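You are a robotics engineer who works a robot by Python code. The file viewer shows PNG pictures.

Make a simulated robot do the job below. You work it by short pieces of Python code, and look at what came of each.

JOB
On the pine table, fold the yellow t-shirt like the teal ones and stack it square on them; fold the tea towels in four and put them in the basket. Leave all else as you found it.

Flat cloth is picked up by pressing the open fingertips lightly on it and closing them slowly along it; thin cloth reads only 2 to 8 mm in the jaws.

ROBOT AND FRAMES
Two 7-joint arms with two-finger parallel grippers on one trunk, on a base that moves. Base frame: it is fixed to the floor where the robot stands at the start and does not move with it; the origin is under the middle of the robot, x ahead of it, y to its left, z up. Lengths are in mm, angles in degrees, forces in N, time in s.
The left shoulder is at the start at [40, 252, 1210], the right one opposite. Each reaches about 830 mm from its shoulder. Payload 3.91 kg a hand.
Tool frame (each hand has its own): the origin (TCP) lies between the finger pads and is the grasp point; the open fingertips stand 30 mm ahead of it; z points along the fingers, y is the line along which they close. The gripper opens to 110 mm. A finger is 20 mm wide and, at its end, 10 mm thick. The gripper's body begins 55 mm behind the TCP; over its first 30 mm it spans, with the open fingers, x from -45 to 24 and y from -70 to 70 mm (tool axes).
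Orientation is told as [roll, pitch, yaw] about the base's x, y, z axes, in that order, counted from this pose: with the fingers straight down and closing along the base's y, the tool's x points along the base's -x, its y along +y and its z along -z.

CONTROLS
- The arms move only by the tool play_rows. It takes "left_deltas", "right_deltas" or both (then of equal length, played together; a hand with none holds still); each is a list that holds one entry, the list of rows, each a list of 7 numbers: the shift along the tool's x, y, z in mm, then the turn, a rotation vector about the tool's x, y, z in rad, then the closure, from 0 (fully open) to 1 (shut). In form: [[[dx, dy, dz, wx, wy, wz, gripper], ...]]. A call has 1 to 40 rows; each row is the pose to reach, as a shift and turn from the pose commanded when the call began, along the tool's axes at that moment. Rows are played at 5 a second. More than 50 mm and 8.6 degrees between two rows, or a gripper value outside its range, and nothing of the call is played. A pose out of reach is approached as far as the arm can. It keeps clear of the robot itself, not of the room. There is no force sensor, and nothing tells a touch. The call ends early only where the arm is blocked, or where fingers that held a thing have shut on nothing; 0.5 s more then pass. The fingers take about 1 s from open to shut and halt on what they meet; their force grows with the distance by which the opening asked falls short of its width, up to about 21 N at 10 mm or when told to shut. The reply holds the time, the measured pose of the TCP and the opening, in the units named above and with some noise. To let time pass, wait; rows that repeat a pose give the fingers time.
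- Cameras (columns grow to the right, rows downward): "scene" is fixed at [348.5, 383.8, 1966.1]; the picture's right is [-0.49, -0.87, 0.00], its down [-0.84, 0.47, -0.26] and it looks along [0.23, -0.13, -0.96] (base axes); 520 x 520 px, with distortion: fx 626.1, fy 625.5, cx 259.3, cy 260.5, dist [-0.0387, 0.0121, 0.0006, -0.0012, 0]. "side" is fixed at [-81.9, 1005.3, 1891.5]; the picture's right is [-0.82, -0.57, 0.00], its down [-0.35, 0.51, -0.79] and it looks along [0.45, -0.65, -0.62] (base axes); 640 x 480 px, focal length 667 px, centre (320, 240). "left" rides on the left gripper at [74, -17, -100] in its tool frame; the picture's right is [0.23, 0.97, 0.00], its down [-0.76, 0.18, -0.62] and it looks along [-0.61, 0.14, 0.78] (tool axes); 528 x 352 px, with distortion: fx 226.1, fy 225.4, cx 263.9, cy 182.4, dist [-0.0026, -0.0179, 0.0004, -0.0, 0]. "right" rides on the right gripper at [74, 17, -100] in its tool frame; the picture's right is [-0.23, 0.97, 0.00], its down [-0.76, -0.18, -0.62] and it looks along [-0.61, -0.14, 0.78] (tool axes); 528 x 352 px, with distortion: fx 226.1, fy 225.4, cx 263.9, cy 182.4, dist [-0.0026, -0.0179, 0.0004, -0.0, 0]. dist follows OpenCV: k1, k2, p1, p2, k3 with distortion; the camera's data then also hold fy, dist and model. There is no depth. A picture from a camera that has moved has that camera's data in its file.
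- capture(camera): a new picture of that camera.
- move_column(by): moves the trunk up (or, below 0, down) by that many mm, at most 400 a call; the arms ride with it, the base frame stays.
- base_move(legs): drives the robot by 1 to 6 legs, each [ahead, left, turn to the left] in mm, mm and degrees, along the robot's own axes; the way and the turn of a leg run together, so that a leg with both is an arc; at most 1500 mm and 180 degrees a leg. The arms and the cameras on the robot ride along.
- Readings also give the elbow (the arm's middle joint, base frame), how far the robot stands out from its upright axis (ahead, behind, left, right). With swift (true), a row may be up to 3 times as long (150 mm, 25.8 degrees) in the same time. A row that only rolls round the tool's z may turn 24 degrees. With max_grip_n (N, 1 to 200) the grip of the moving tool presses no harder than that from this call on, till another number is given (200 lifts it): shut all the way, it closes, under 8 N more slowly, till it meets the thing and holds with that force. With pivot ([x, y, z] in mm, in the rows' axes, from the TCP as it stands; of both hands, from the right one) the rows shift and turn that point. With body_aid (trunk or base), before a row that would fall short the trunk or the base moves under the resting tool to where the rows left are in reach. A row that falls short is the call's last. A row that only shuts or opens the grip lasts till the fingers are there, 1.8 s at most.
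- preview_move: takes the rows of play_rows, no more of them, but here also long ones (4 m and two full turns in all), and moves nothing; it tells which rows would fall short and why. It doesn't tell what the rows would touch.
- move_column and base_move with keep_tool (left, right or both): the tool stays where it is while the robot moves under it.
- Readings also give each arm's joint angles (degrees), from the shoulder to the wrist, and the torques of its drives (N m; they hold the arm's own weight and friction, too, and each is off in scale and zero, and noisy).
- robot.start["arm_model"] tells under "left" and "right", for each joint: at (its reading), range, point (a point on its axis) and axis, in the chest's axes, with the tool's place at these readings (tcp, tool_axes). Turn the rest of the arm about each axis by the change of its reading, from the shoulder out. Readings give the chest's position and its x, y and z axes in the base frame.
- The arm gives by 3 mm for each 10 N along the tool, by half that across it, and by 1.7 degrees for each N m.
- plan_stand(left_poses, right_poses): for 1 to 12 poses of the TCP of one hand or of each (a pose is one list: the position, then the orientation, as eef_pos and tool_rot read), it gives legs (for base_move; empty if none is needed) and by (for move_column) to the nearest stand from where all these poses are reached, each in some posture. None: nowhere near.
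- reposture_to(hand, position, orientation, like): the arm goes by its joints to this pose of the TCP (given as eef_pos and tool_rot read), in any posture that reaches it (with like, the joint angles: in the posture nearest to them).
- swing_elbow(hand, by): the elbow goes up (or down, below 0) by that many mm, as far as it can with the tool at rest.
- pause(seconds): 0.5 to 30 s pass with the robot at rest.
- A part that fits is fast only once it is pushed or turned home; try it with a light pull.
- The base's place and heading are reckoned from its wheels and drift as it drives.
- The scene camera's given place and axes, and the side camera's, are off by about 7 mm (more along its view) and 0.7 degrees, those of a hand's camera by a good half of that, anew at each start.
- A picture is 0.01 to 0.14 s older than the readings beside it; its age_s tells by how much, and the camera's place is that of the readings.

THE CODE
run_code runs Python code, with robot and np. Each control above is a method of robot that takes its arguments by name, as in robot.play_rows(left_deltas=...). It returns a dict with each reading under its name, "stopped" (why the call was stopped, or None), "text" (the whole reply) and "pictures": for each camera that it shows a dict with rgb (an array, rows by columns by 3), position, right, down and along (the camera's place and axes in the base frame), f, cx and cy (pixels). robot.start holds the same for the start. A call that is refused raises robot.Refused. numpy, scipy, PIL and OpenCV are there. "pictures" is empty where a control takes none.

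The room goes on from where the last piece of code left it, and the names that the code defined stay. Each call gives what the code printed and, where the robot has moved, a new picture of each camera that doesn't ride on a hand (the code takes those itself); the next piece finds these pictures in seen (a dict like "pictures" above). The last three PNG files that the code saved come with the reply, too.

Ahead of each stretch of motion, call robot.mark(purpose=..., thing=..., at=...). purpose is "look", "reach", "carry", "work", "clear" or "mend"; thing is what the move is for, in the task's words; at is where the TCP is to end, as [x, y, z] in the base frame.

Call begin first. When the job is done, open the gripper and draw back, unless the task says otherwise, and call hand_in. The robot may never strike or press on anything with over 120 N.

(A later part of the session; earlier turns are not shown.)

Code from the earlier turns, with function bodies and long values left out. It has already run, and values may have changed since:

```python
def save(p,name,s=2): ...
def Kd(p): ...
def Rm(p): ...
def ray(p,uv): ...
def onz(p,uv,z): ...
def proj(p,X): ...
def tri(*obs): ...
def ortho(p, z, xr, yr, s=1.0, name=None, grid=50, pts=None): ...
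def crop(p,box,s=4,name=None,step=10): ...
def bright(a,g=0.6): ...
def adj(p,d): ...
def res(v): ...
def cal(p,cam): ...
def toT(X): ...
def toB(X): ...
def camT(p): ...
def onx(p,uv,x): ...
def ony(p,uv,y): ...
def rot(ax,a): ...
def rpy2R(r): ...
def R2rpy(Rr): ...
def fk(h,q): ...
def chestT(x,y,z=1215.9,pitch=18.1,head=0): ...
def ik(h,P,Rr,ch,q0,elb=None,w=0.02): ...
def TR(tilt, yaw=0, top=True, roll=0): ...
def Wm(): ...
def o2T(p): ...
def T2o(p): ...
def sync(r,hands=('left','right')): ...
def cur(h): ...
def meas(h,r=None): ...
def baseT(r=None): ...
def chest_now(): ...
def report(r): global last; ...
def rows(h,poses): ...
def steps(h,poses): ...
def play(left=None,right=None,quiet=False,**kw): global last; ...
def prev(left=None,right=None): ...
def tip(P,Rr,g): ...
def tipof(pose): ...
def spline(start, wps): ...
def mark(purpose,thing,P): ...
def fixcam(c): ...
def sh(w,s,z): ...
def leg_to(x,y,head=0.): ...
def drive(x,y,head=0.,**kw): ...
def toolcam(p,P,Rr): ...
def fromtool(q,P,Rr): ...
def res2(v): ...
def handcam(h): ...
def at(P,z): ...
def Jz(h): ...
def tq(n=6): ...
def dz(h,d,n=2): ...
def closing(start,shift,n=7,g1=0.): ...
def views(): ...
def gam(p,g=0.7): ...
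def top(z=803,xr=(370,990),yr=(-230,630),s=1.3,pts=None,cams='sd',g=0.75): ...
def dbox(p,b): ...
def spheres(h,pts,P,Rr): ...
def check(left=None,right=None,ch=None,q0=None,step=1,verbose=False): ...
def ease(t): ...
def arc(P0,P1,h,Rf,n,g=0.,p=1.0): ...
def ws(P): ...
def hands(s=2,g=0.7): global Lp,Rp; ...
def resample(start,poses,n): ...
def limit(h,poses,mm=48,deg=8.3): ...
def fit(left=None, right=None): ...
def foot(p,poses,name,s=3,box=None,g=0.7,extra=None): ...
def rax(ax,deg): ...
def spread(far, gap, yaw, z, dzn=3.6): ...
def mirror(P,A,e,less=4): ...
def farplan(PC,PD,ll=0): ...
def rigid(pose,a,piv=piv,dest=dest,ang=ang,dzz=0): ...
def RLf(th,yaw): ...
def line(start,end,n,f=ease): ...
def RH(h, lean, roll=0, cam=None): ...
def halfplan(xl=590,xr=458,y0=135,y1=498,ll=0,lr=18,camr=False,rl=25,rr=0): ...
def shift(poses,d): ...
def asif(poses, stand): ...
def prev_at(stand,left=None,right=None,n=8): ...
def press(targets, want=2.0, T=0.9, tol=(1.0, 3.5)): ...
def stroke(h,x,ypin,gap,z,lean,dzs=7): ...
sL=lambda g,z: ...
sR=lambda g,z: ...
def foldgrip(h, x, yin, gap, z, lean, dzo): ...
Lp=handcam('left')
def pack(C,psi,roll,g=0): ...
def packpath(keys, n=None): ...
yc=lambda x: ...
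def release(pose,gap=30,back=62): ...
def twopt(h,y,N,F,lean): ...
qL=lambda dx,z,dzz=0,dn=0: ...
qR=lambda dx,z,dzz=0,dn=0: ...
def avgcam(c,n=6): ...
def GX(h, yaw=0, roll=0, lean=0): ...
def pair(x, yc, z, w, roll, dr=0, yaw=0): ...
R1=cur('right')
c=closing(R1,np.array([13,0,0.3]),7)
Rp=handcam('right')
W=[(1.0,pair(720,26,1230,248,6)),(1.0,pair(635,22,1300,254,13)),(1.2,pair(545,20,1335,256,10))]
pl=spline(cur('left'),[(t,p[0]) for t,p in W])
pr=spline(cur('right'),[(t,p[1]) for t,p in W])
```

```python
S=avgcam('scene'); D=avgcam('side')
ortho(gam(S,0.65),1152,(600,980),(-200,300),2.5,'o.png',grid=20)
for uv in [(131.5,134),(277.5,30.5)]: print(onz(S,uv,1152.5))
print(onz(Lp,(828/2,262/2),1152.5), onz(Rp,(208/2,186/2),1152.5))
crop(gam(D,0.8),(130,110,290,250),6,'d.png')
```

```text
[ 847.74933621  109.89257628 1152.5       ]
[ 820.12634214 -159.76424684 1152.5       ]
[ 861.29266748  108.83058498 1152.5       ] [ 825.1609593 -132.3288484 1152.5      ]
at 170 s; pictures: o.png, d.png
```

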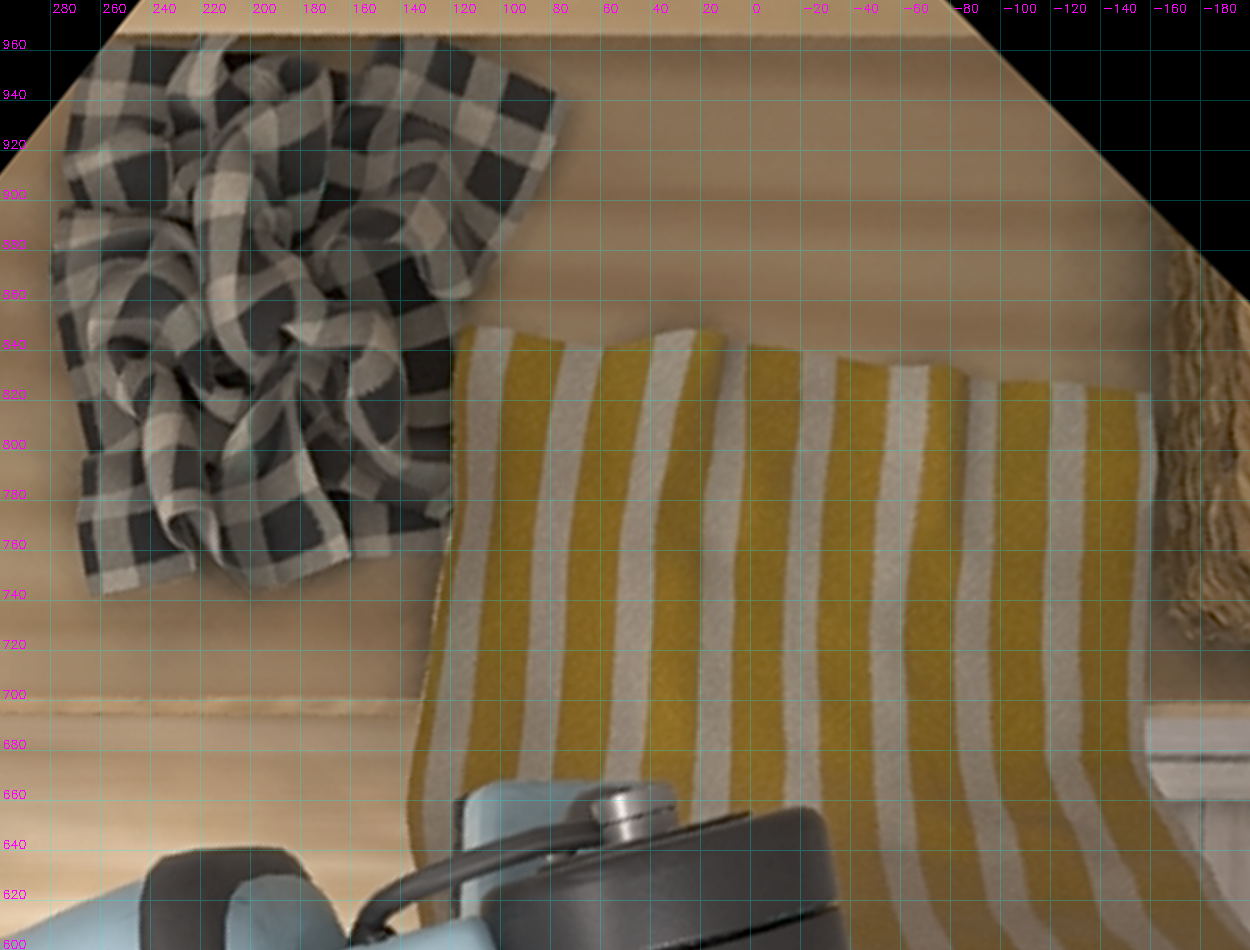

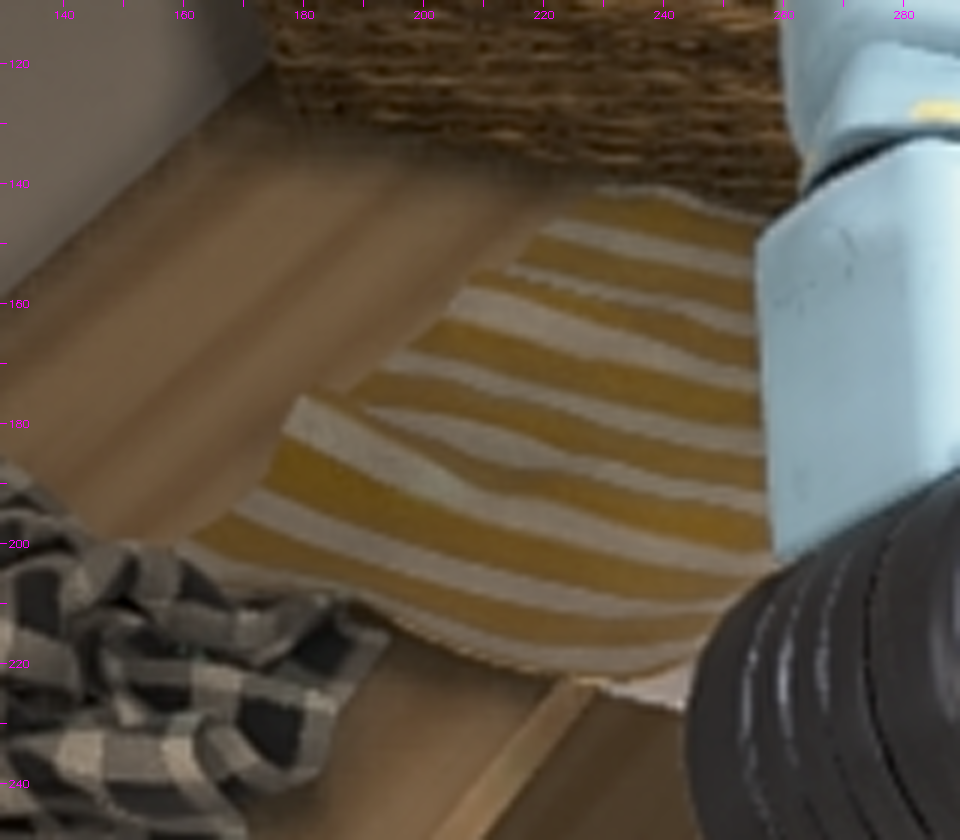

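```python
def seq(poses,n=4):
    out=[poses[0]]
    for a,b in zip(poses[:-1],poses[1:]): out+=line(a,b,n,f=lambda t:t)
    return out
yc=210
for bx in (40,70,100):
    print('== base',bx)
    ch=chestT(bx,yc)
    F=[pair(bx+363,yc,1335,256,10),pair(405,yc,1218,256,5),pair(632,yc,996,256,10),pair(433,yc,803,256,10)]
    o=check(seq([f[0] for f in F]),seq([f[1] for f in F]),ch=ch)
    G=[(tip((607,y,z),RH('left',8,ro,True),0),tip((425,y,z),RH('right',14,ro,False),0)) for y,z,ro in [(yc+130,803,0),(yc,930,-10),(yc-125,806,-15)]]
    o2=check(seq([F[-1][0]]+[g[0] for g in G],6),seq([F[-1][1]]+[g[1] for g in G],6),ch=ch,q0={'left':o['qleft'],'right':o['qright']})
    print(prev_at((bx,yc,0),seq([g[0] for g in G],4),seq([g[1] for g in G],4)))
```

```text
== base 40
left ikerr 0.0 {'shelf': (7, 'body', 8), 'upper': (254, 'body', 0), 'wall': (288, 'body', 8), 'table': (72, 'body', 12), 'basket': (441, 'body', 8)} qmin [  98.   24. -114.   80.   57. -110.  -34.] qmax [151.  36. -81. 116. 124. -68.   4.]
right ikerr 0.0 {'shelf': (7, 'body', 8), 'upper': (254, 'body', 0), 'wall': (288, 'body', 8), 'table': (72, 'body', 12), 'basket': (156, 'cam', 8)} qmin [  97.   24. -114.   80.   57. -110.  -34.] qmax [151.  36. -80. 116. 124. -69.   4.]
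arm-arm (146, 'wrist', 'wrist', 0)
left ikerr 47.7 {'shelf': (33, 'cam', 12), 'upper': (370, 'fore', 12), 'wall': (285, 'cam', 18), 'table': (65, 'body', 18), 'basket': (227, 'wrist', 16)} qmin [  87.  -23. -118.   28.   57.  -84. -127.] qmax [113.  33. -90. 116.  92. -57.   4.]
right ikerr 0.0 {'shelf': (257, 'fore', 2), 'upper': (476, 'fore', 0), 'wall': (487, 'body', 0), 'table': (66, 'body', 18), 'basket': (261, 'fore', 2)} qmin [  71.   -8. -114.   83.   44.  -93.    4.] qmax [ 97.  46. -80. 124.  57. -67.  96.]
arm-arm (37, 'fore', 'wrist', 16)
left hand would fall short: row 14, 15, 16 (row 14: the arm would meet the robot's body; short by 6.0 mm and 0.0 degrees; no clear posture reaches the last pose from here; it does with the base 71.0 mm ahead and -71.0 to the left;
== base 70
left ikerr 0.0 {'shelf': (7, 'body', 8), 'upper': (226, 'body', 0), 'wall': (288, 'body', 8), 'table': (72, 'body', 12), 'basket': (441, 'body', 8)} qmin [  97.   27. -116.   89.   54. -110.  -28.] qmax [151.  37. -81. 122. 124. -70.   9.]
right ikerr 0.0 {'shelf': (7, 'body', 8), 'upper': (226, 'body', 0), 'wall': (288, 'body', 8), 'table': (72, 'body', 12), 'basket': (156, 'cam', 8)} qmin [  97.   27. -115.   89.   54. -110.  -28.] qmax [151.  37. -80. 122. 124. -71.   9.]
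arm-arm (146, 'wrist', 'wrist', 0)
left ikerr 32.7 {'shelf': (33, 'cam', 12), 'upper': (354, 'fore', 12), 'wall': (285, 'cam', 18), 'table': (65, 'body', 18), 'basket': (217, 'wrist', 16)} qmin [  85.  -23. -121.   34.   54.  -86. -121.] qmax [115.  33. -90. 122.  93. -56.   9.]
right ikerr 0.0 {'shelf': (231, 'fore', 2), 'upper': (462, 'fore', 0), 'wall': (487, 'body', 0), 'table': (66, 'body', 18), 'basket': (235, 'fore', 2)} qmin [  68.   -8. -115.   88.   40.  -97.    9.] qmax [ 97.  48. -80. 130.  54. -69. 100.]
arm-arm (51, 'fore', 'wrist', 17)
left hand would fall short: row 15, 16 (row 15: the arm would meet the robot's body; short by 27.0 mm and 1.0 degrees; no clear posture reaches the last pose from here; it does with the base 71.0 mm ahead and -71.0 to the left; it
== base 100
left ikerr 0.0 {'shelf': (7, 'body', 8), 'upper': (199, 'body', 0), 'wall': (288, 'body', 8), 'table': (72, 'body', 12), 'basket': (441, 'body', 8)} qmin [  97.   30. -117.   96.   50. -110.  -23.] qmax [151.  37. -81. 127. 126. -71.  14.]
right ikerr 0.0 {'shelf': (7, 'body', 8), 'upper': (199, 'body', 0), 'wall': (288, 'body', 8), 'table': (72, 'body', 12), 'basket': (148, 'fore', 8)} qmin [  96.   30. -117.   97.   50. -110.  -23.] qmax [151.  37. -80. 127. 126. -72.  14.]
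arm-arm (146, 'wrist', 'wrist', 0)
left ikerr 19.1 {'shelf': (33, 'cam', 12), 'upper': (325, 'fore', 12), 'wall': (285, 'cam', 18), 'table': (65, 'body', 18), 'basket': (206, 'wrist', 17)} qmin [  84.  -23. -124.   39.   50.  -87. -116.] qmax [118.  33. -90. 127.  94. -54.  14.]
right ikerr 0.0 {'shelf': (205, 'fore', 2), 'upper': (449, 'fore', 0), 'wall': (485, 'fore', 2), 'table': (66, 'body', 18), 'basket': (210, 'fore', 1)} qmin [  65.   -8. -117.   92.   36. -102.   14.] qmax [ 96.  49. -79. 134.  52. -72. 103.]
arm-arm (54, 'wrist', 'wrist', 4)
left hand would fall short: row 15, 16 (row 15: the arm would meet the robot's body; short by 8.0 mm and 0.0 degrees; no clear posture reaches the last pose from here; it does with the base 0.0 mm ahead and -100.0 to the left; it
at 170 s; pictures: scene, side
```

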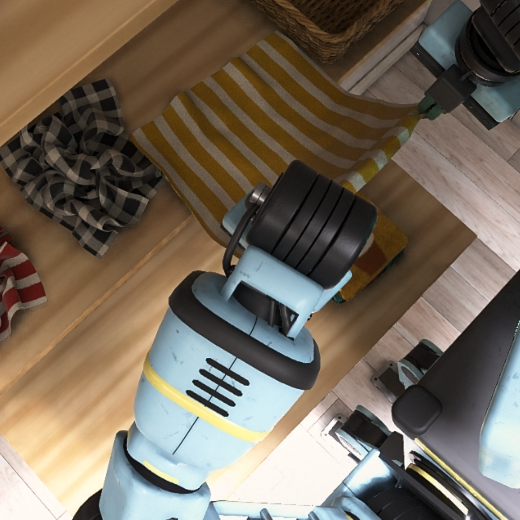

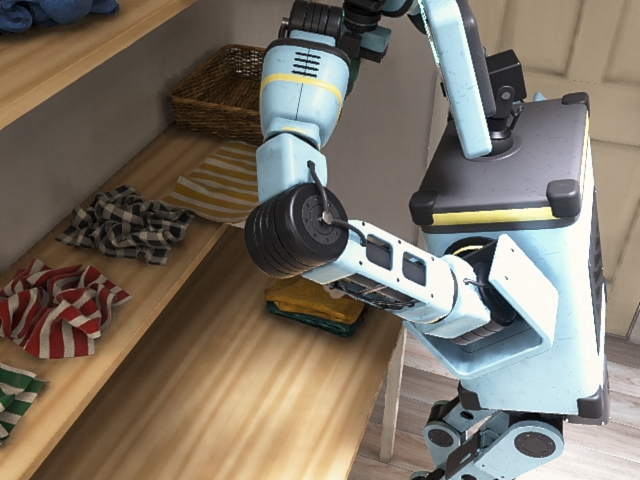

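```python
yc=230
G=[(tip((607,y,z),RH('left',8,ro,True),0),tip((425,y,z),RH('right',14,ro,False),0)) for y,z,ro in [(yc+135,803,0),(yc,930,-10),(yc-125,806,-12)]]
for bx,by,hd in [(80,yc-35,0),(80,yc-50,0),(100,yc-40,0),(70,yc+70,-15),(70,yc+50,-15),(90,yc+60,-15)]:
    print('== base',bx,by,hd)
    ch=chestT(bx,by,head=hd)
    F=[pair(bx+363,yc,1335,256,10),pair(410,yc,1218,256,8),pair(632,yc,996,256,28),pair(433,yc,803,256,10)]
    o=check(seq([f[0] for f in F]),seq([f[1] for f in F]),ch=ch)
    o2=check(seq([F[-1][0]]+[g[0] for g in G],6)[3:],seq([F[-1][1]]+[g[1] for g in G],6)[3:],ch=ch,q0={'left':o['qleft'],'right':o['qright']})
    print(prev_at((bx,by,hd),seq([f[0] for f in F]+[g[0] for g in G],4),seq([f[1] for f in F]+[g[1] for g in G],4),n=2))
```

```text
== base 80 195 0
left ikerr 0.0 {'shelf': (44, 'body', 8), 'upper': (217, 'body', 0), 'wall': (326, 'body', 8), 'table': (72, 'body', 12), 'basket': (466, 'body', 8)} qmin [  96.   36. -116.  101.   51. -112.  -16.] qmax [151.  44. -80. 126. 124. -70.   7.]
right ikerr 0.0 {'shelf': (44, 'body', 8), 'upper': (217, 'body', 0), 'wall': (326, 'body', 8), 'table': (72, 'body', 12), 'basket': (187, 'fore', 8)} qmin [  99.   26. -118.   96.   55. -109.  -11.] qmax [151.  31. -80. 120. 124. -70.  15.]
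arm-arm (146, 'wrist', 'wrist', 0)
left ikerr 0.0 {'shelf': (33, 'cam', 9), 'upper': (344, 'fore', 9), 'wall': (285, 'cam', 15), 'table': (69, 'body', 15), 'basket': (220, 'wrist', 15)} qmin [  94.  -23. -120.   35.   65.  -77. -118.] qmax [ 116.   35. -113.  109.   91.  -55.  -52.]
right ikerr 0.0 {'shelf': (213, 'fore', 0), 'upper': (478, 'fore', 9), 'wall': (493, 'fore', 0), 'table': (70, 'body', 15), 'basket': (225, 'fore', 9)} qmin [  74.  -15. -105.   80.   39.  -96.   61.] qmax [ 88.  39. -84. 128.  55. -75. 104.]
arm-arm (54, 'wrist', 'wrist', 1)
left hand would fall short: row 26 (row 26: the arm would meet the robot's body; short by 25.0 mm and 0.0 degrees; the last pose is in reach with the trunk moved by -100.0 mm; with body_aid the robot looks for a place from which t
== base 80 180 0
left ikerr 0.0 {'shelf': (44, 'body', 8), 'upper': (217, 'body', 0), 'wall': (326, 'body', 8), 'table': (72, 'body', 12), 'basket': (466, 'body', 8)} qmin [  96.   38. -115.  101.   50. -112.  -18.] qmax [151.  47. -80. 126. 123. -70.   4.]
right ikerr 0.0 {'shelf': (44, 'body', 8), 'upper': (217, 'body', 0), 'wall': (326, 'body', 8), 'table': (72, 'body', 12), 'basket': (184, 'fore', 8)} qmin [ 100.   23. -118.   95.   56. -108.  -10.] qmax [151.  29. -80. 119. 124. -70.  17.]
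arm-arm (146, 'wrist', 'wrist', 0)
left ikerr 0.0 {'shelf': (33, 'cam', 9), 'upper': (344, 'fore', 9), 'wall': (285, 'cam', 15), 'table': (69, 'body', 15), 'basket': (220, 'wrist', 15)} qmin [  97.  -20. -120.   41.   64.  -77. -116.] qmax [ 116.   38. -113.  110.   90.  -55.  -54.]
right ikerr 0.0 {'shelf': (210, 'fore', 0), 'upper': (475, 'fore', 9), 'wall': (491, 'fore', 0), 'table': (70, 'body', 15), 'basket': (219, 'fore', 9)} qmin [  76.  -18. -106.   76.   39.  -95.   62.] qmax [ 89.  36. -85. 126.  56. -75. 106.]
arm-arm (54, 'wrist', 'wrist', 1)
left hand would fall short: row 26 (row 26: the arm would meet the robot's body; short by 8.0 mm and 0.0 degrees; the last pose is in reach with the trunk moved by -50.0 mm; with body_aid the robot looks for a place from which the
== base 100 190 0
left ikerr 0.0 {'shelf': (44, 'body', 8), 'upper': (199, 'body', 0), 'wall': (326, 'body', 8), 'table': (72, 'body', 12), 'basket': (466, 'body', 8)} qmin [  96.   37. -117.  101.   48. -112.  -17.] qmax [151.  46. -80. 129. 124. -71.   9.]
right ikerr 0.0 {'shelf': (44, 'body', 8), 'upper': (199, 'body', 0), 'wall': (326, 'body', 8), 'table': (72, 'body', 12), 'basket': (176, 'fore', 8)} qmin [  99.   24. -119.   96.   54. -108.  -11.] qmax [151.  31. -80. 123. 124. -71.  20.]
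arm-arm (146, 'wrist', 'wrist', 0)
left ikerr 0.0 {'shelf': (33, 'cam', 9), 'upper': (325, 'fore', 9), 'wall': (285, 'cam', 15), 'table': (69, 'body', 15), 'basket': (220, 'wrist', 15)} qmin [  98.  -20. -123.   47.   62.  -76. -110.] qmax [ 118.   37. -114.  113.   91.  -54.  -48.]
right ikerr 0.0 {'shelf': (195, 'fore', 0), 'upper': (476, 'fore', 9), 'wall': (474, 'fore', 0), 'table': (70, 'body', 15), 'basket': (210, 'fore', 9)} qmin [  73.  -16. -106.   82.   37.  -98.   64.] qmax [ 87.  39. -84. 130.  54. -77. 107.]
arm-arm (54, 'wrist', 'wrist', 1)
left hand would fall short: row 26 (row 26: the arm would meet the robot's body; short by 6.0 mm and 0.0 degrees; another posture of the arm reaches the last pose; with body_aid the robot looks for a place from which the rows are 
== base 70 300 -15
left ikerr 0.0 {'shelf': (44, 'body', 8), 'upper': (226, 'body', 0), 'wall': (326, 'body', 8), 'table': (72, 'body', 12), 'basket': (466, 'body', 8)} qmin [  99.   34. -120.  103.   52. -110.    2.] qmax [155.  42. -83. 127. 128. -72.  28.]
right ikerr 0.0 {'shelf': (44, 'body', 8), 'upper': (226, 'body', 0), 'wall': (326, 'body', 8), 'table': (72, 'body', 12), 'basket': (198, 'cam', 8)} qmin [  98.   21. -113.   90.   59. -109.  -31.] qmax [147.  32. -79. 113. 119. -66. -11.]
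arm-arm (146, 'wrist', 'wrist', 0)
left ikerr 8.7 {'shelf': (33, 'cam', 9), 'upper': (306, 'fore', 9), 'wall': (285, 'cam', 15), 'table': (69, 'body', 15), 'basket': (228, 'wrist', 15)} qmin [  88.  -23. -128.   20.   64.  -81. -118.] qmax [119.  34. -91. 113.  97. -52. -31.]
right ikerr 0.0 {'shelf': (265, 'body', 9), 'upper': (480, 'wrist', 9), 'wall': (501, 'body', 0), 'table': (70, 'body', 15), 'basket': (329, 'fore', 0)} qmin [  70.  -10. -102.   89.   42.  -94.   41.] qmax [ 86.  40. -78. 122.  57. -71.  85.]
arm-arm (54, 'wrist', 'wrist', 1)
left hand would fall short: row 26 (row 26: the arm would meet the robot's body; short by 28.0 mm and 0.0 degrees; the last pose is in reach with the trunk moved by -150.0 mm; with body_aid the robot looks for a place from which t
== base 70 280 -15
left ikerr 0.0 {'shelf': (44, 'body', 8), 'upper': (226, 'body', 0), 'wall': (326, 'body', 8), 'table': (72, 'body', 12), 'basket': (466, 'body', 8)} qmin [  98.   37. -120.  105.   50. -112.    1.] qmax [156.  46. -83. 129. 128. -73.  26.]
right ikerr 0.0 {'shelf': (44, 'body', 8), 'upper': (226, 'body', 0), 'wall': (326, 'body', 8), 'table': (72, 'body', 12), 'basket': (198, 'cam', 8)} qmin [  98.   19. -114.   90.   59. -108.  -30.] qmax [147.  29. -79. 112. 119. -66.  -8.]
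arm-arm (146, 'wrist', 'wrist', 0)
left ikerr 0.0 {'shelf': (33, 'cam', 9), 'upper': (301, 'fore', 9), 'wall': (285, 'cam', 15), 'table': (69, 'body', 15), 'basket': (220, 'wrist', 15)} qmin [  95.  -21. -128.   27.   62.  -75. -114.] qmax [ 120.   38. -118.  115.   96.  -52.  -33.]
right ikerr 0.0 {'shelf': (265, 'body', 9), 'upper': (480, 'wrist', 9), 'wall': (501, 'body', 0), 'table': (70, 'body', 15), 'basket': (320, 'fore', 0)} qmin [  72.  -13. -103.   86.   44.  -93.   43.] qmax [ 86.  37. -80. 121.  57. -71.  87.]
arm-arm (54, 'wrist', 'wrist', 1)
left hand would fall short: row 26 (row 26: the arm would meet the robot's body; short by 7.0 mm and 0.0 degrees; the last pose is in reach with the trunk moved by -100.0 mm; with body_aid the robot looks for a place from which th
== base 90 290 -15
left ikerr 0.0 {'shelf': (44, 'body', 8), 'upper': (208, 'body', 0), 'wall': (326, 'body', 8), 'table': (72, 'body', 12), 'basket': (466, 'body', 8)} qmin [  98.   35. -121.  104.   49. -111.    2.] qmax [156.  44. -83. 131. 128. -74.  32.]
right ikerr 0.0 {'shelf': (44, 'body', 8), 'upper': (208, 'body', 0), 'wall': (326, 'body', 8), 'table': (72, 'body', 12), 'basket': (198, 'cam', 8)} qmin [  98.   22. -114.   90.   57. -109.  -30.] qmax [147.  32. -79. 117. 119. -67.  -7.]
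arm-arm (146, 'wrist', 'wrist', 0)
left ikerr 0.0 {'shelf': (33, 'cam', 9), 'upper': (284, 'fore', 9), 'wall': (285, 'cam', 15), 'table': (69, 'body', 15), 'basket': (220, 'wrist', 15)} qmin [  97.  -21. -131.   33.   61.  -74. -109.] qmax [ 121.   35. -120.  118.   97.  -51.  -27.]
right ikerr 0.0 {'shelf': (265, 'body', 9), 'upper': (480, 'wrist', 9), 'wall': (501, 'body', 0), 'table': (70, 'body', 15), 'basket': (310, 'fore', 0)} qmin [  69.  -11. -103.   91.   41.  -96.   45.] qmax [ 85.  41. -78. 125.  55. -72.  88.]
arm-arm (54, 'wrist', 'wrist', 1)
left hand would fall short: row 26 (row 26: the arm would meet the robot's body; short by 7.0 mm and 0.0 degrees; another posture of the arm reaches the last pose; with body_aid the robot looks for a place from which the rows are
at 170 s; pictures: scene, side
```

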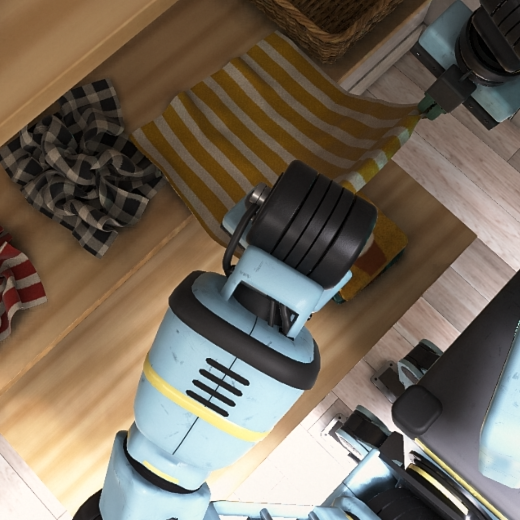

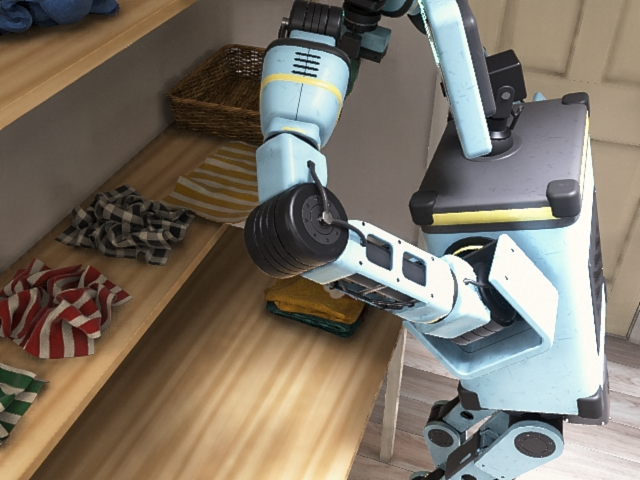

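```python
yc=230
for bx,by,ro_e in [(100,yc-55,-12),(100,yc-65,-15),(80,yc-62,-12),(60,yc-62,-8),(120,yc-55,-15)]:
    G=[(tip((607,y,z),RH('left',8,ro,True),0),tip((425,y,z),RH('right',14,ro,False),0)) for y,z,ro in [(yc+135,803,0),(yc+70,870,0),(yc,930,-5),(yc-125,806,ro_e)]]
    F=[pair(bx+363,yc,1335,256,10),pair(410,yc,1218,256,8),pair(632,yc,996,256,28),pair(433,yc,803,256,10)]
    print('== base',bx,by,ro_e,prev_at((bx,by,0),seq([f[0] for f in F]+[g[0] for g in G],4),seq([f[1] for f in F]+[g[1] for g in G],4),n=2))
```

```text
== base 100 175 -12 right hand would fall short: row 18 (row 18: the arm would meet the robot's body; short by 4.0 mm and 1.0 degrees; another posture of the arm reaches the last pose; with body_aid the robot looks for a place from which the rows are
== base 100 165 -15 right hand would fall short: row 18 (row 18: the arm would meet the robot's body; short by 14.0 mm and 5.0 degrees; another posture of the arm reaches the last pose; with body_aid the robot looks for a place from which the rows ar
== base 80 168 -12 right hand would fall short: row 18 (row 18: the arm would meet the robot's body; short by 10.0 mm and 3.0 degrees; another posture of the arm reaches the last pose; with body_aid the robot looks for a place from which the rows ar
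== base 60 168 -8 right hand would fall short: row 18 (row 18: the arm would meet the robot's body; short by 10.0 mm and 3.0 degrees; another posture of the arm reaches the last pose; with body_aid the robot looks for a place from which the rows ar
== base 120 175 -15 right hand would fall short: row 18 (row 18: the arm would meet the robot's body; short by 7.0 mm and 2.0 degrees; another posture of the arm reaches the last pose; with body_aid the robot looks for a place from which the rows are
at 170 s; pictures: scene, side
```

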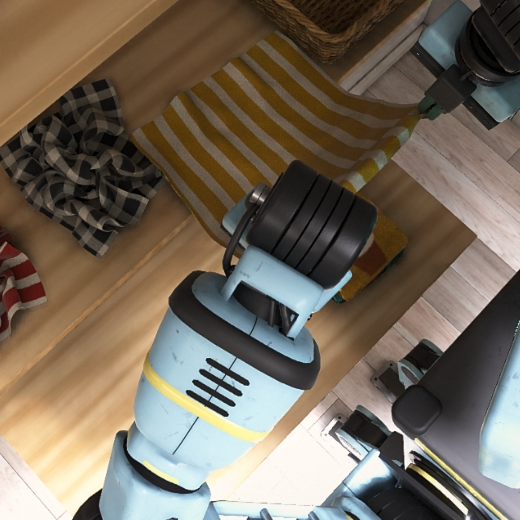

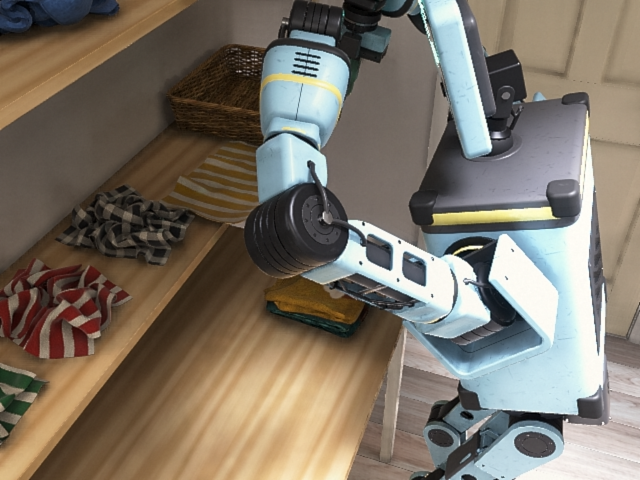

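```python
b=baseT(); l1=leg_to(b[0]-80,b[1],b[2]); print(l1)
d=rot('z',-b[2])@np.array([80-(b[0]-80),188-b[1],0])
mark('carry','tea towel (yellow stripes)',[443,216,1365])
r=robot.base_move(legs=[l1,[float(d[0]),float(d[1]),float(-b[2])]]); sync(r); report(r); hands(2,0.7)
```

```text
[-79.99902860753737, -0.39423578023299555, 0.0]
t 173.0 stopped None base [ 81.7 188.1   0. ] chest z 1216.5
  left tip [ 442.7  342.3 1334.9] err [0. 0. 0.] ang 0.0 gap 1.7 elb [ 330.  607. 1411.] q [ 151   35  -80  101  124 -111  -15] tq [11.6, -0.34, 4.27, -3.83, -0.33, -0.63, 0.09]
  right tip [ 443.3   88.7 1334.9] err [0. 0. 0.] ang 0.0 gap 2.4 elb [ 347. -189. 1424.] q [ 151   27  -80   97  124 -109  -12] tq [11.22, 1.12, 6.61, -3.53, -0.34, -0.92, -0.28]
at 174 s; pictures: scene, side, l.png, r.png
```

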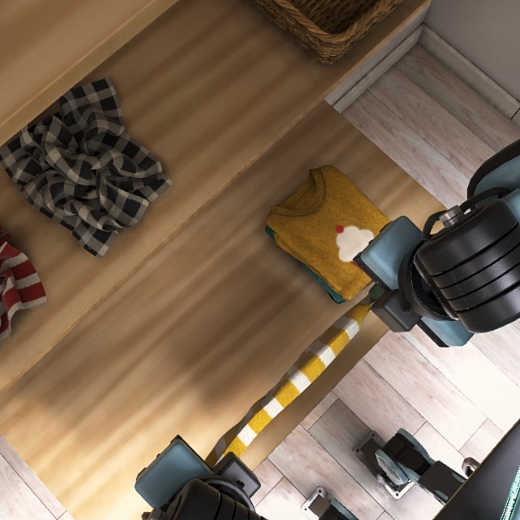

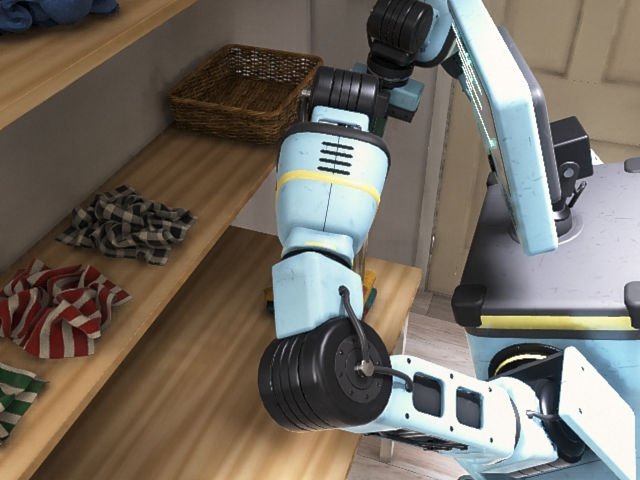

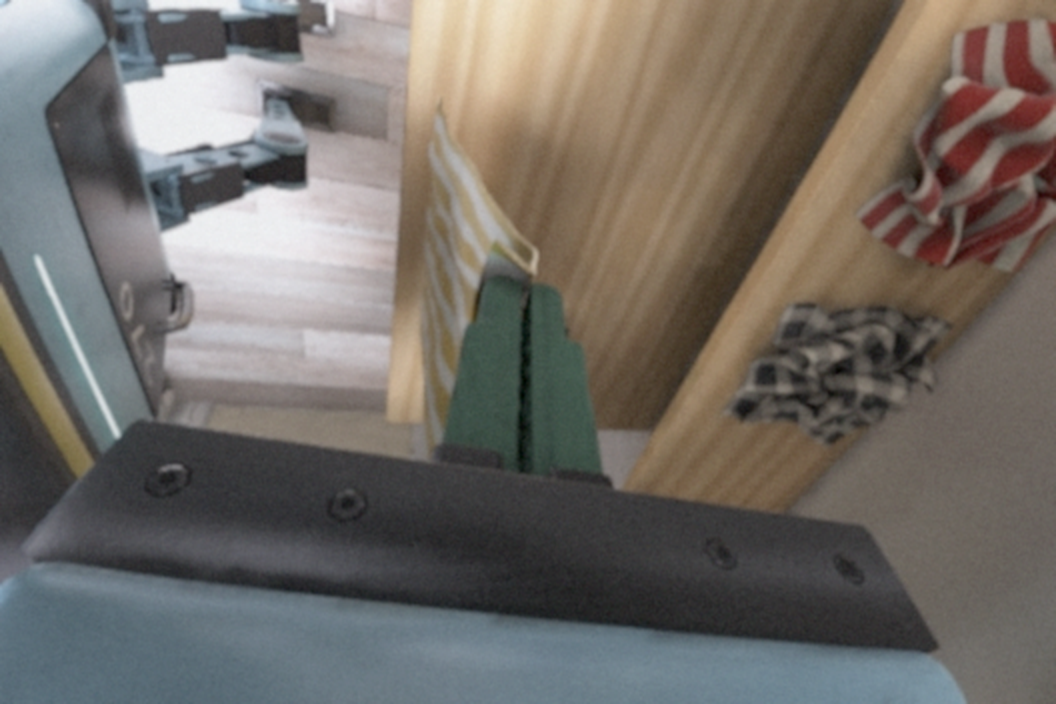

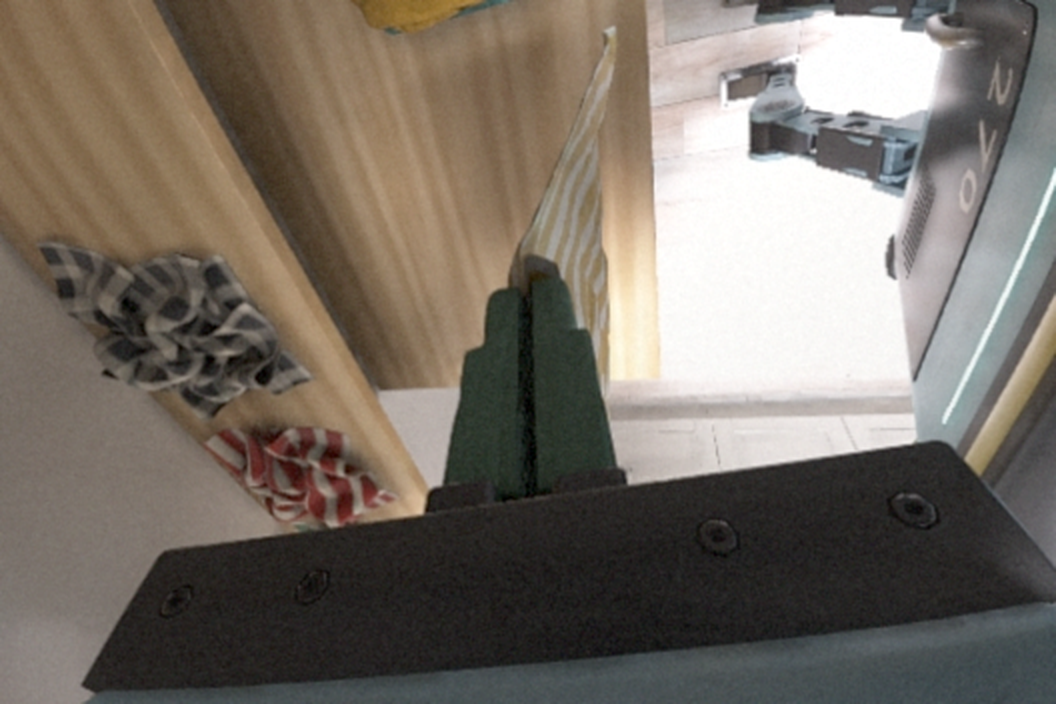

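```python
S=avgcam('scene'); D=avgcam('side')
crop(gam(Lp,0.8),(185,35,285,245),5,'l.png'); crop(gam(Rp,0.8),(245,5,345,225),5,'r.png')
crop(gam(D,0.8),(330,170,410,330),6,'d.png')
for z in (880,900,920,940):
    print(z,'Lc L',proj(Lp,[440,364,z]).round(1),'Lc R',proj(Rp,[440,364,z]).round(1),'Rc R',proj(Rp,[440,72,z]).round(1),'Rc L',proj(Lp,[440,72,z]).round(1),'D',proj(D,[[440,72,z],[440,364,z]]).round(1).tolist())
```

```text
880 Lc L [[228.   26.3]] Lc R [[311.7 146.8]] Rc R [[299.9  28.6]] Rc L [[215.  144.6]] D [[359.9, 342.4], [310.0, 459.9]]
900 Lc L [[228.5  27.5]] Lc R [[311.7 150.6]] Rc R [[299.5  29.9]] Rc L [[215.  148.3]] D [[360.3, 335.6], [309.9, 453.1]]
920 Lc L [[229.   28.8]] Lc R [[311.7 154.5]] Rc R [[299.   31.3]] Rc L [[215.1 152.2]] D [[360.7, 328.6], [309.8, 446.1]]
940 Lc L [[229.5  30.2]] Lc R [[311.6 158.6]] Rc R [[298.5  32.8]] Rc L [[215.1 156.2]] D [[361.0, 321.6], [309.7, 439.0]]
at 177 s; pictures: l.png, r.png, d.png
```

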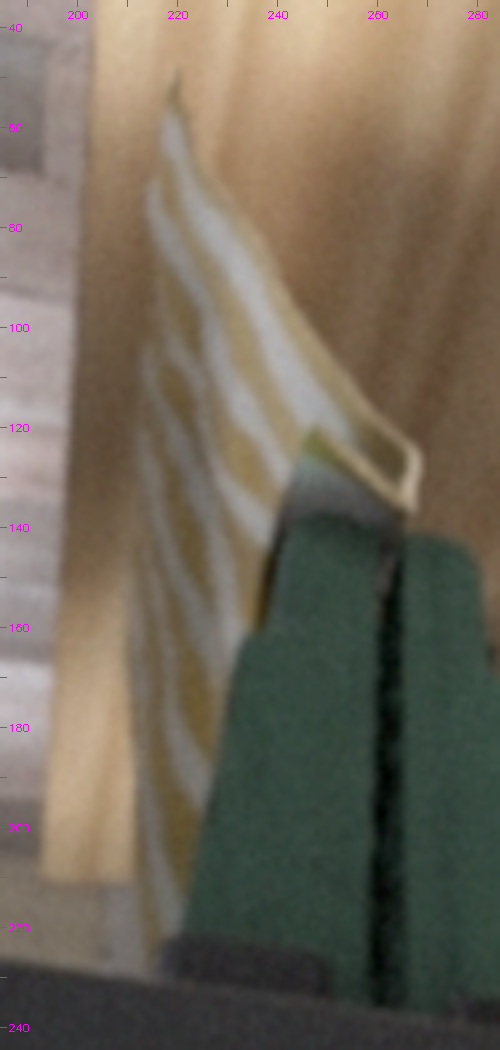

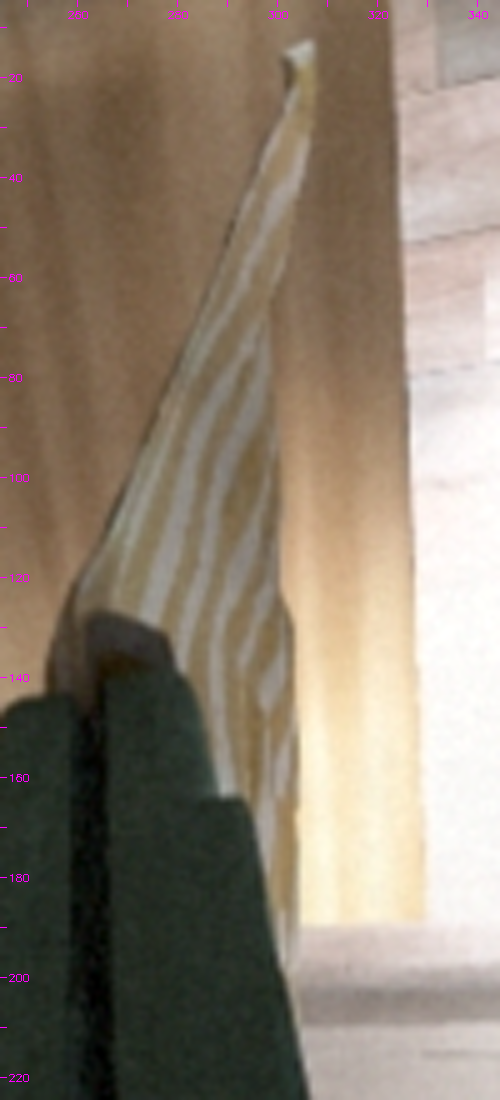

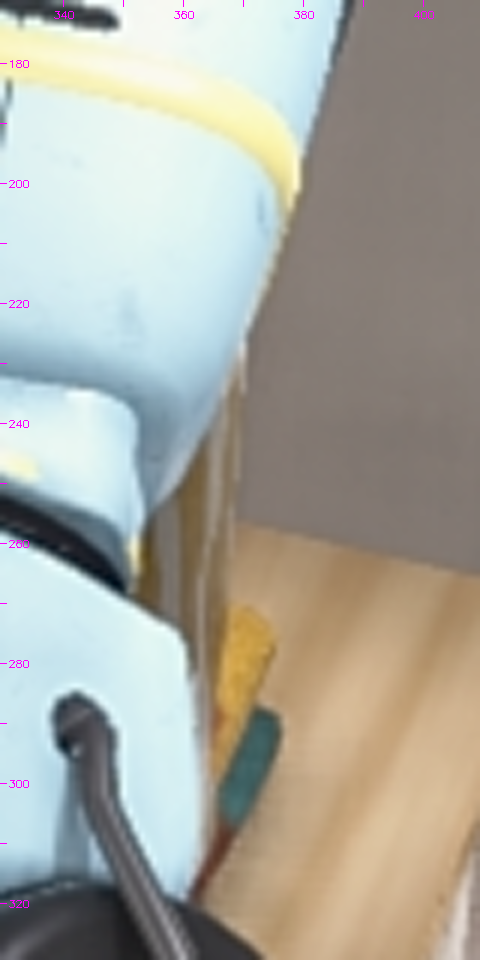

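```python
hands(2,0.7); S=avgcam('scene')
crop(gam(Lp,0.8),(185,15,285,245),4,'l.png'); crop(gam(Rp,0.8),(245,0,345,225),4,'r.png')
crop(gam(S,0.8),(190,270,400,480),5,'s.png')
```

```text
at 177 s; pictures: l.png, r.png, s.png
```

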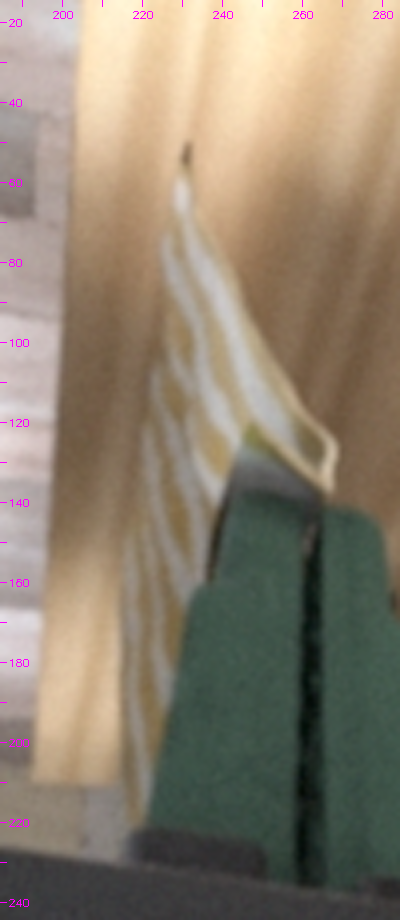

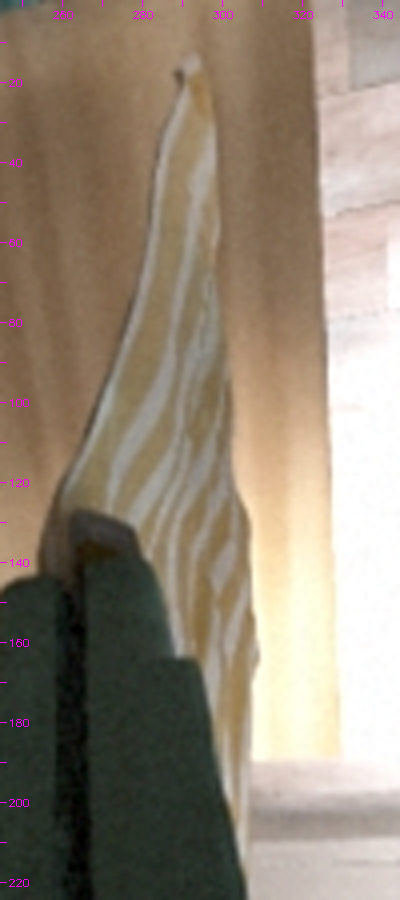

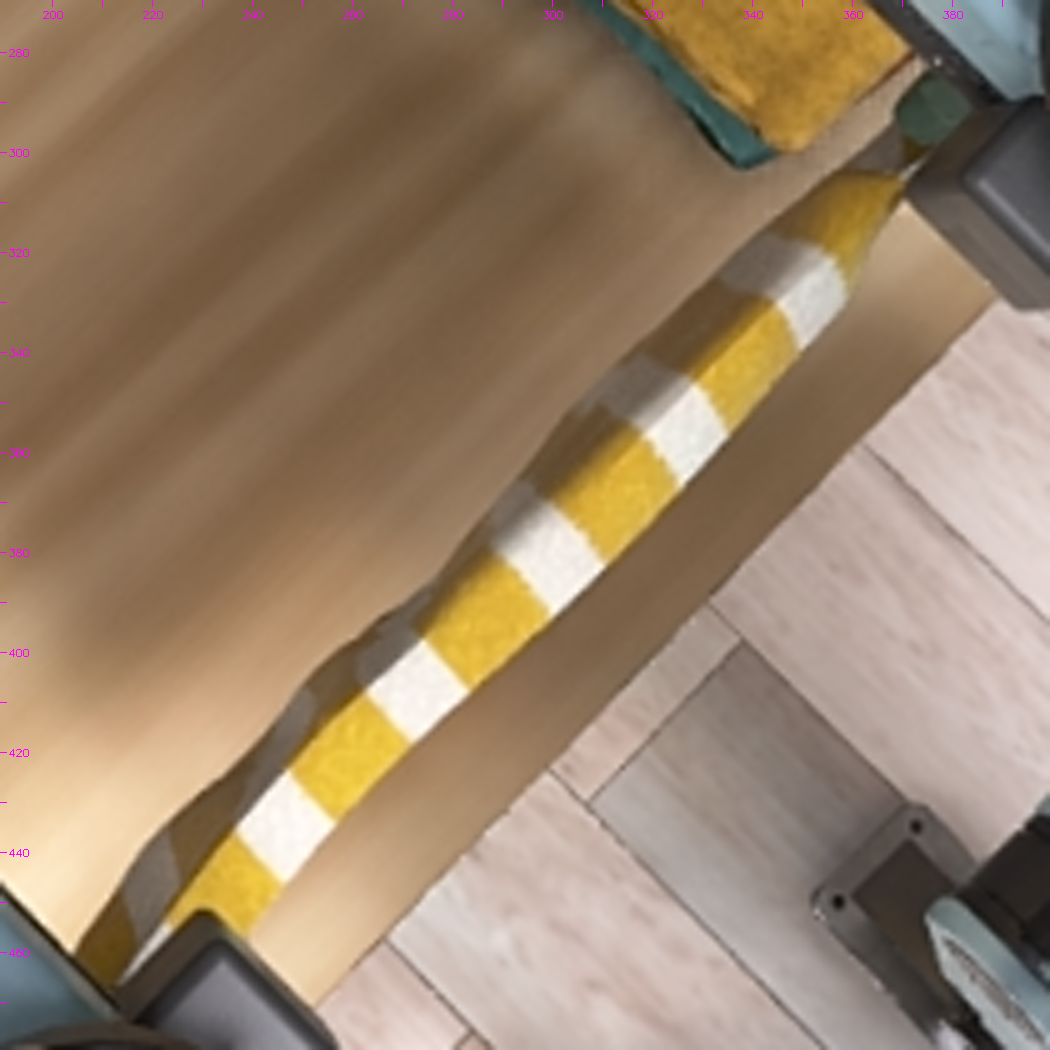

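```python
print(tri((Lp,(231.3,50)),(Rp,(309,163))))
for v in (145,150,160,165): print(v,tri((Rp,(291,14)),(Lp,(215.5,v))))
for z in (880,900,920): print(z,onz(Lp,(231.3,50),z).round(),onz(Rp,(291,14),z).round())
print(onz(Lp,(266,127),1330).round(),onz(Lp,(246,121),1335).round(),onz(Rp,(262,127),1335).round(),onz(Rp,(277,130),1335).round())
```

```text
(array([443.9, 340.2, 992.8]), [0.1, 0.1])
145 (array([451.1,  45.4, 838.6]), [7.0, 7.0])
150 (array([450. ,  43.9, 865. ]), [6.0, 6.0])
160 (array([448. ,  41.3, 913.7]), [4.0, 4.0])
165 (array([447.1,  40. , 936.3]), [3.1, 3.1])
880 [453. 321. 880.] [455.  43. 880.]
900 [451. 324. 900.] [453.  42. 900.]
920 [450. 328. 920.] [451.  41. 920.]
[ 444.  359. 1330.] [ 430.  363. 1335.] [ 442.   69. 1335.] [ 433.   72. 1335.]
at 177 s; pictures: none, as the robot has not moved
```

```python
def pair2(x,yc,z,w,roll,ex=0,ang=90,yaw=0):
    # (x,z): right tip; the left tip lies ex farther along the cloth, whose direction is ang (90 up, 180 toward the robot)
    Rz=rot('z',yaw); e=Rz@np.array([0,1,0.]); c=np.array([x,yc,z],float); d=Rz@np.array([np.cos(np.radians(ang)),0,np.sin(np.radians(ang))])
    return tip(c+e*w/2+d*ex,GX('left',yaw,roll),0),tip(c-e*w/2,GX('right',yaw,roll),0)
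def two(W):
    return fit(spline(cur('left'),[(t,p[0]) for t,p in W]),spline(cur('right'),[(t,p[1]) for t,p in W]))
W=[(1.3,pair2(403,230,1212,256,8,18)),(0.6,pair2(440,230,1163,256,10,18)),(2.0,pair2(634,230,980,256,28,18))]
P=two(W); o=check(**P); prev(**P)
```

```text
left ikerr 0.0 {'shelf': (42, 'body', 19), 'upper': (221, 'body', 0), 'wall': (324, 'body', 19), 'table': (240, 'body', 19), 'basket': (465, 'body', 19)} qmin [ 117.   35. -104.  102.   66. -110.  -15.] qmax [151.  45. -80. 126. 125. -71.  -6.]
right ikerr 0.0 {'shelf': (46, 'body', 19), 'upper': (222, 'body', 0), 'wall': (324, 'body', 19), 'table': (222, 'body', 19), 'basket': (182, 'fore', 19)} qmin [ 118.   25. -109.   99.   67. -108.  -11.] qmax [150.  30. -80. 122. 124. -70.   3.]
arm-arm (146, 'wrist', 'wrist', 0)
left rows 20 max step [34.2  2.4]
right rows 20 max step [34.2  2.4]
every row is in reach
at 177 s; pictures: scene, side
```

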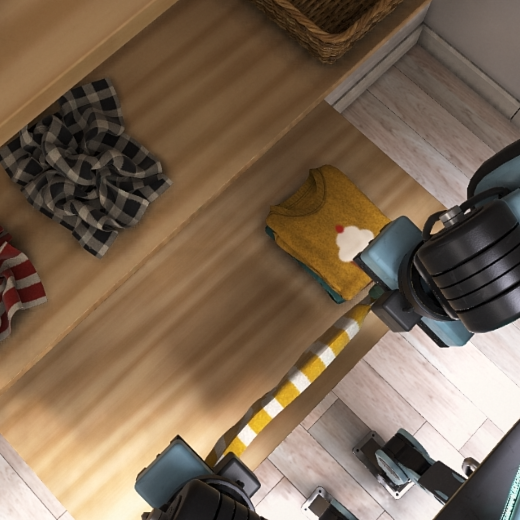

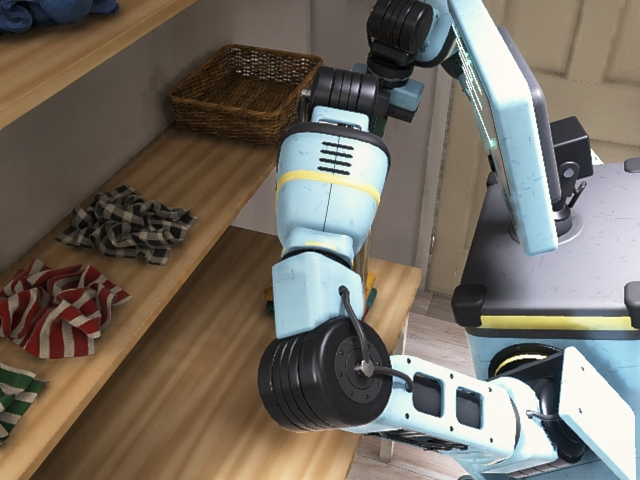

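```python
mark('work','tea towel (yellow stripes)',[620,230,1015])
r=play(**P); hands(2,0.8)
```

```text
t 181.3 stopped None base [ 81.8 188.1   0. ] chest z 1216.8
  left tip [633.7 356.9 999. ] err [-0.2 -1.   1. ] ang 0.3 gap 1.7 elb [ 394.  630. 1241.] q [ 116   40 -103  110   66  -72  -14] tq [16.05, 0.87, 7.04, -0.96, -0.66, -0.41, 0.12]
  right tip [633.2 101.9 981.1] err [-0.8 -0.3  1.1] ang 0.4 gap 2.4 elb [ 432. -181. 1255.] q [ 118   26 -108  104   66  -70   -4] tq [16.04, 0.96, 8.72, -0.97, -0.62, -0.66, -0.26]
at 182 s; pictures: scene, side, l.png, r.png
```

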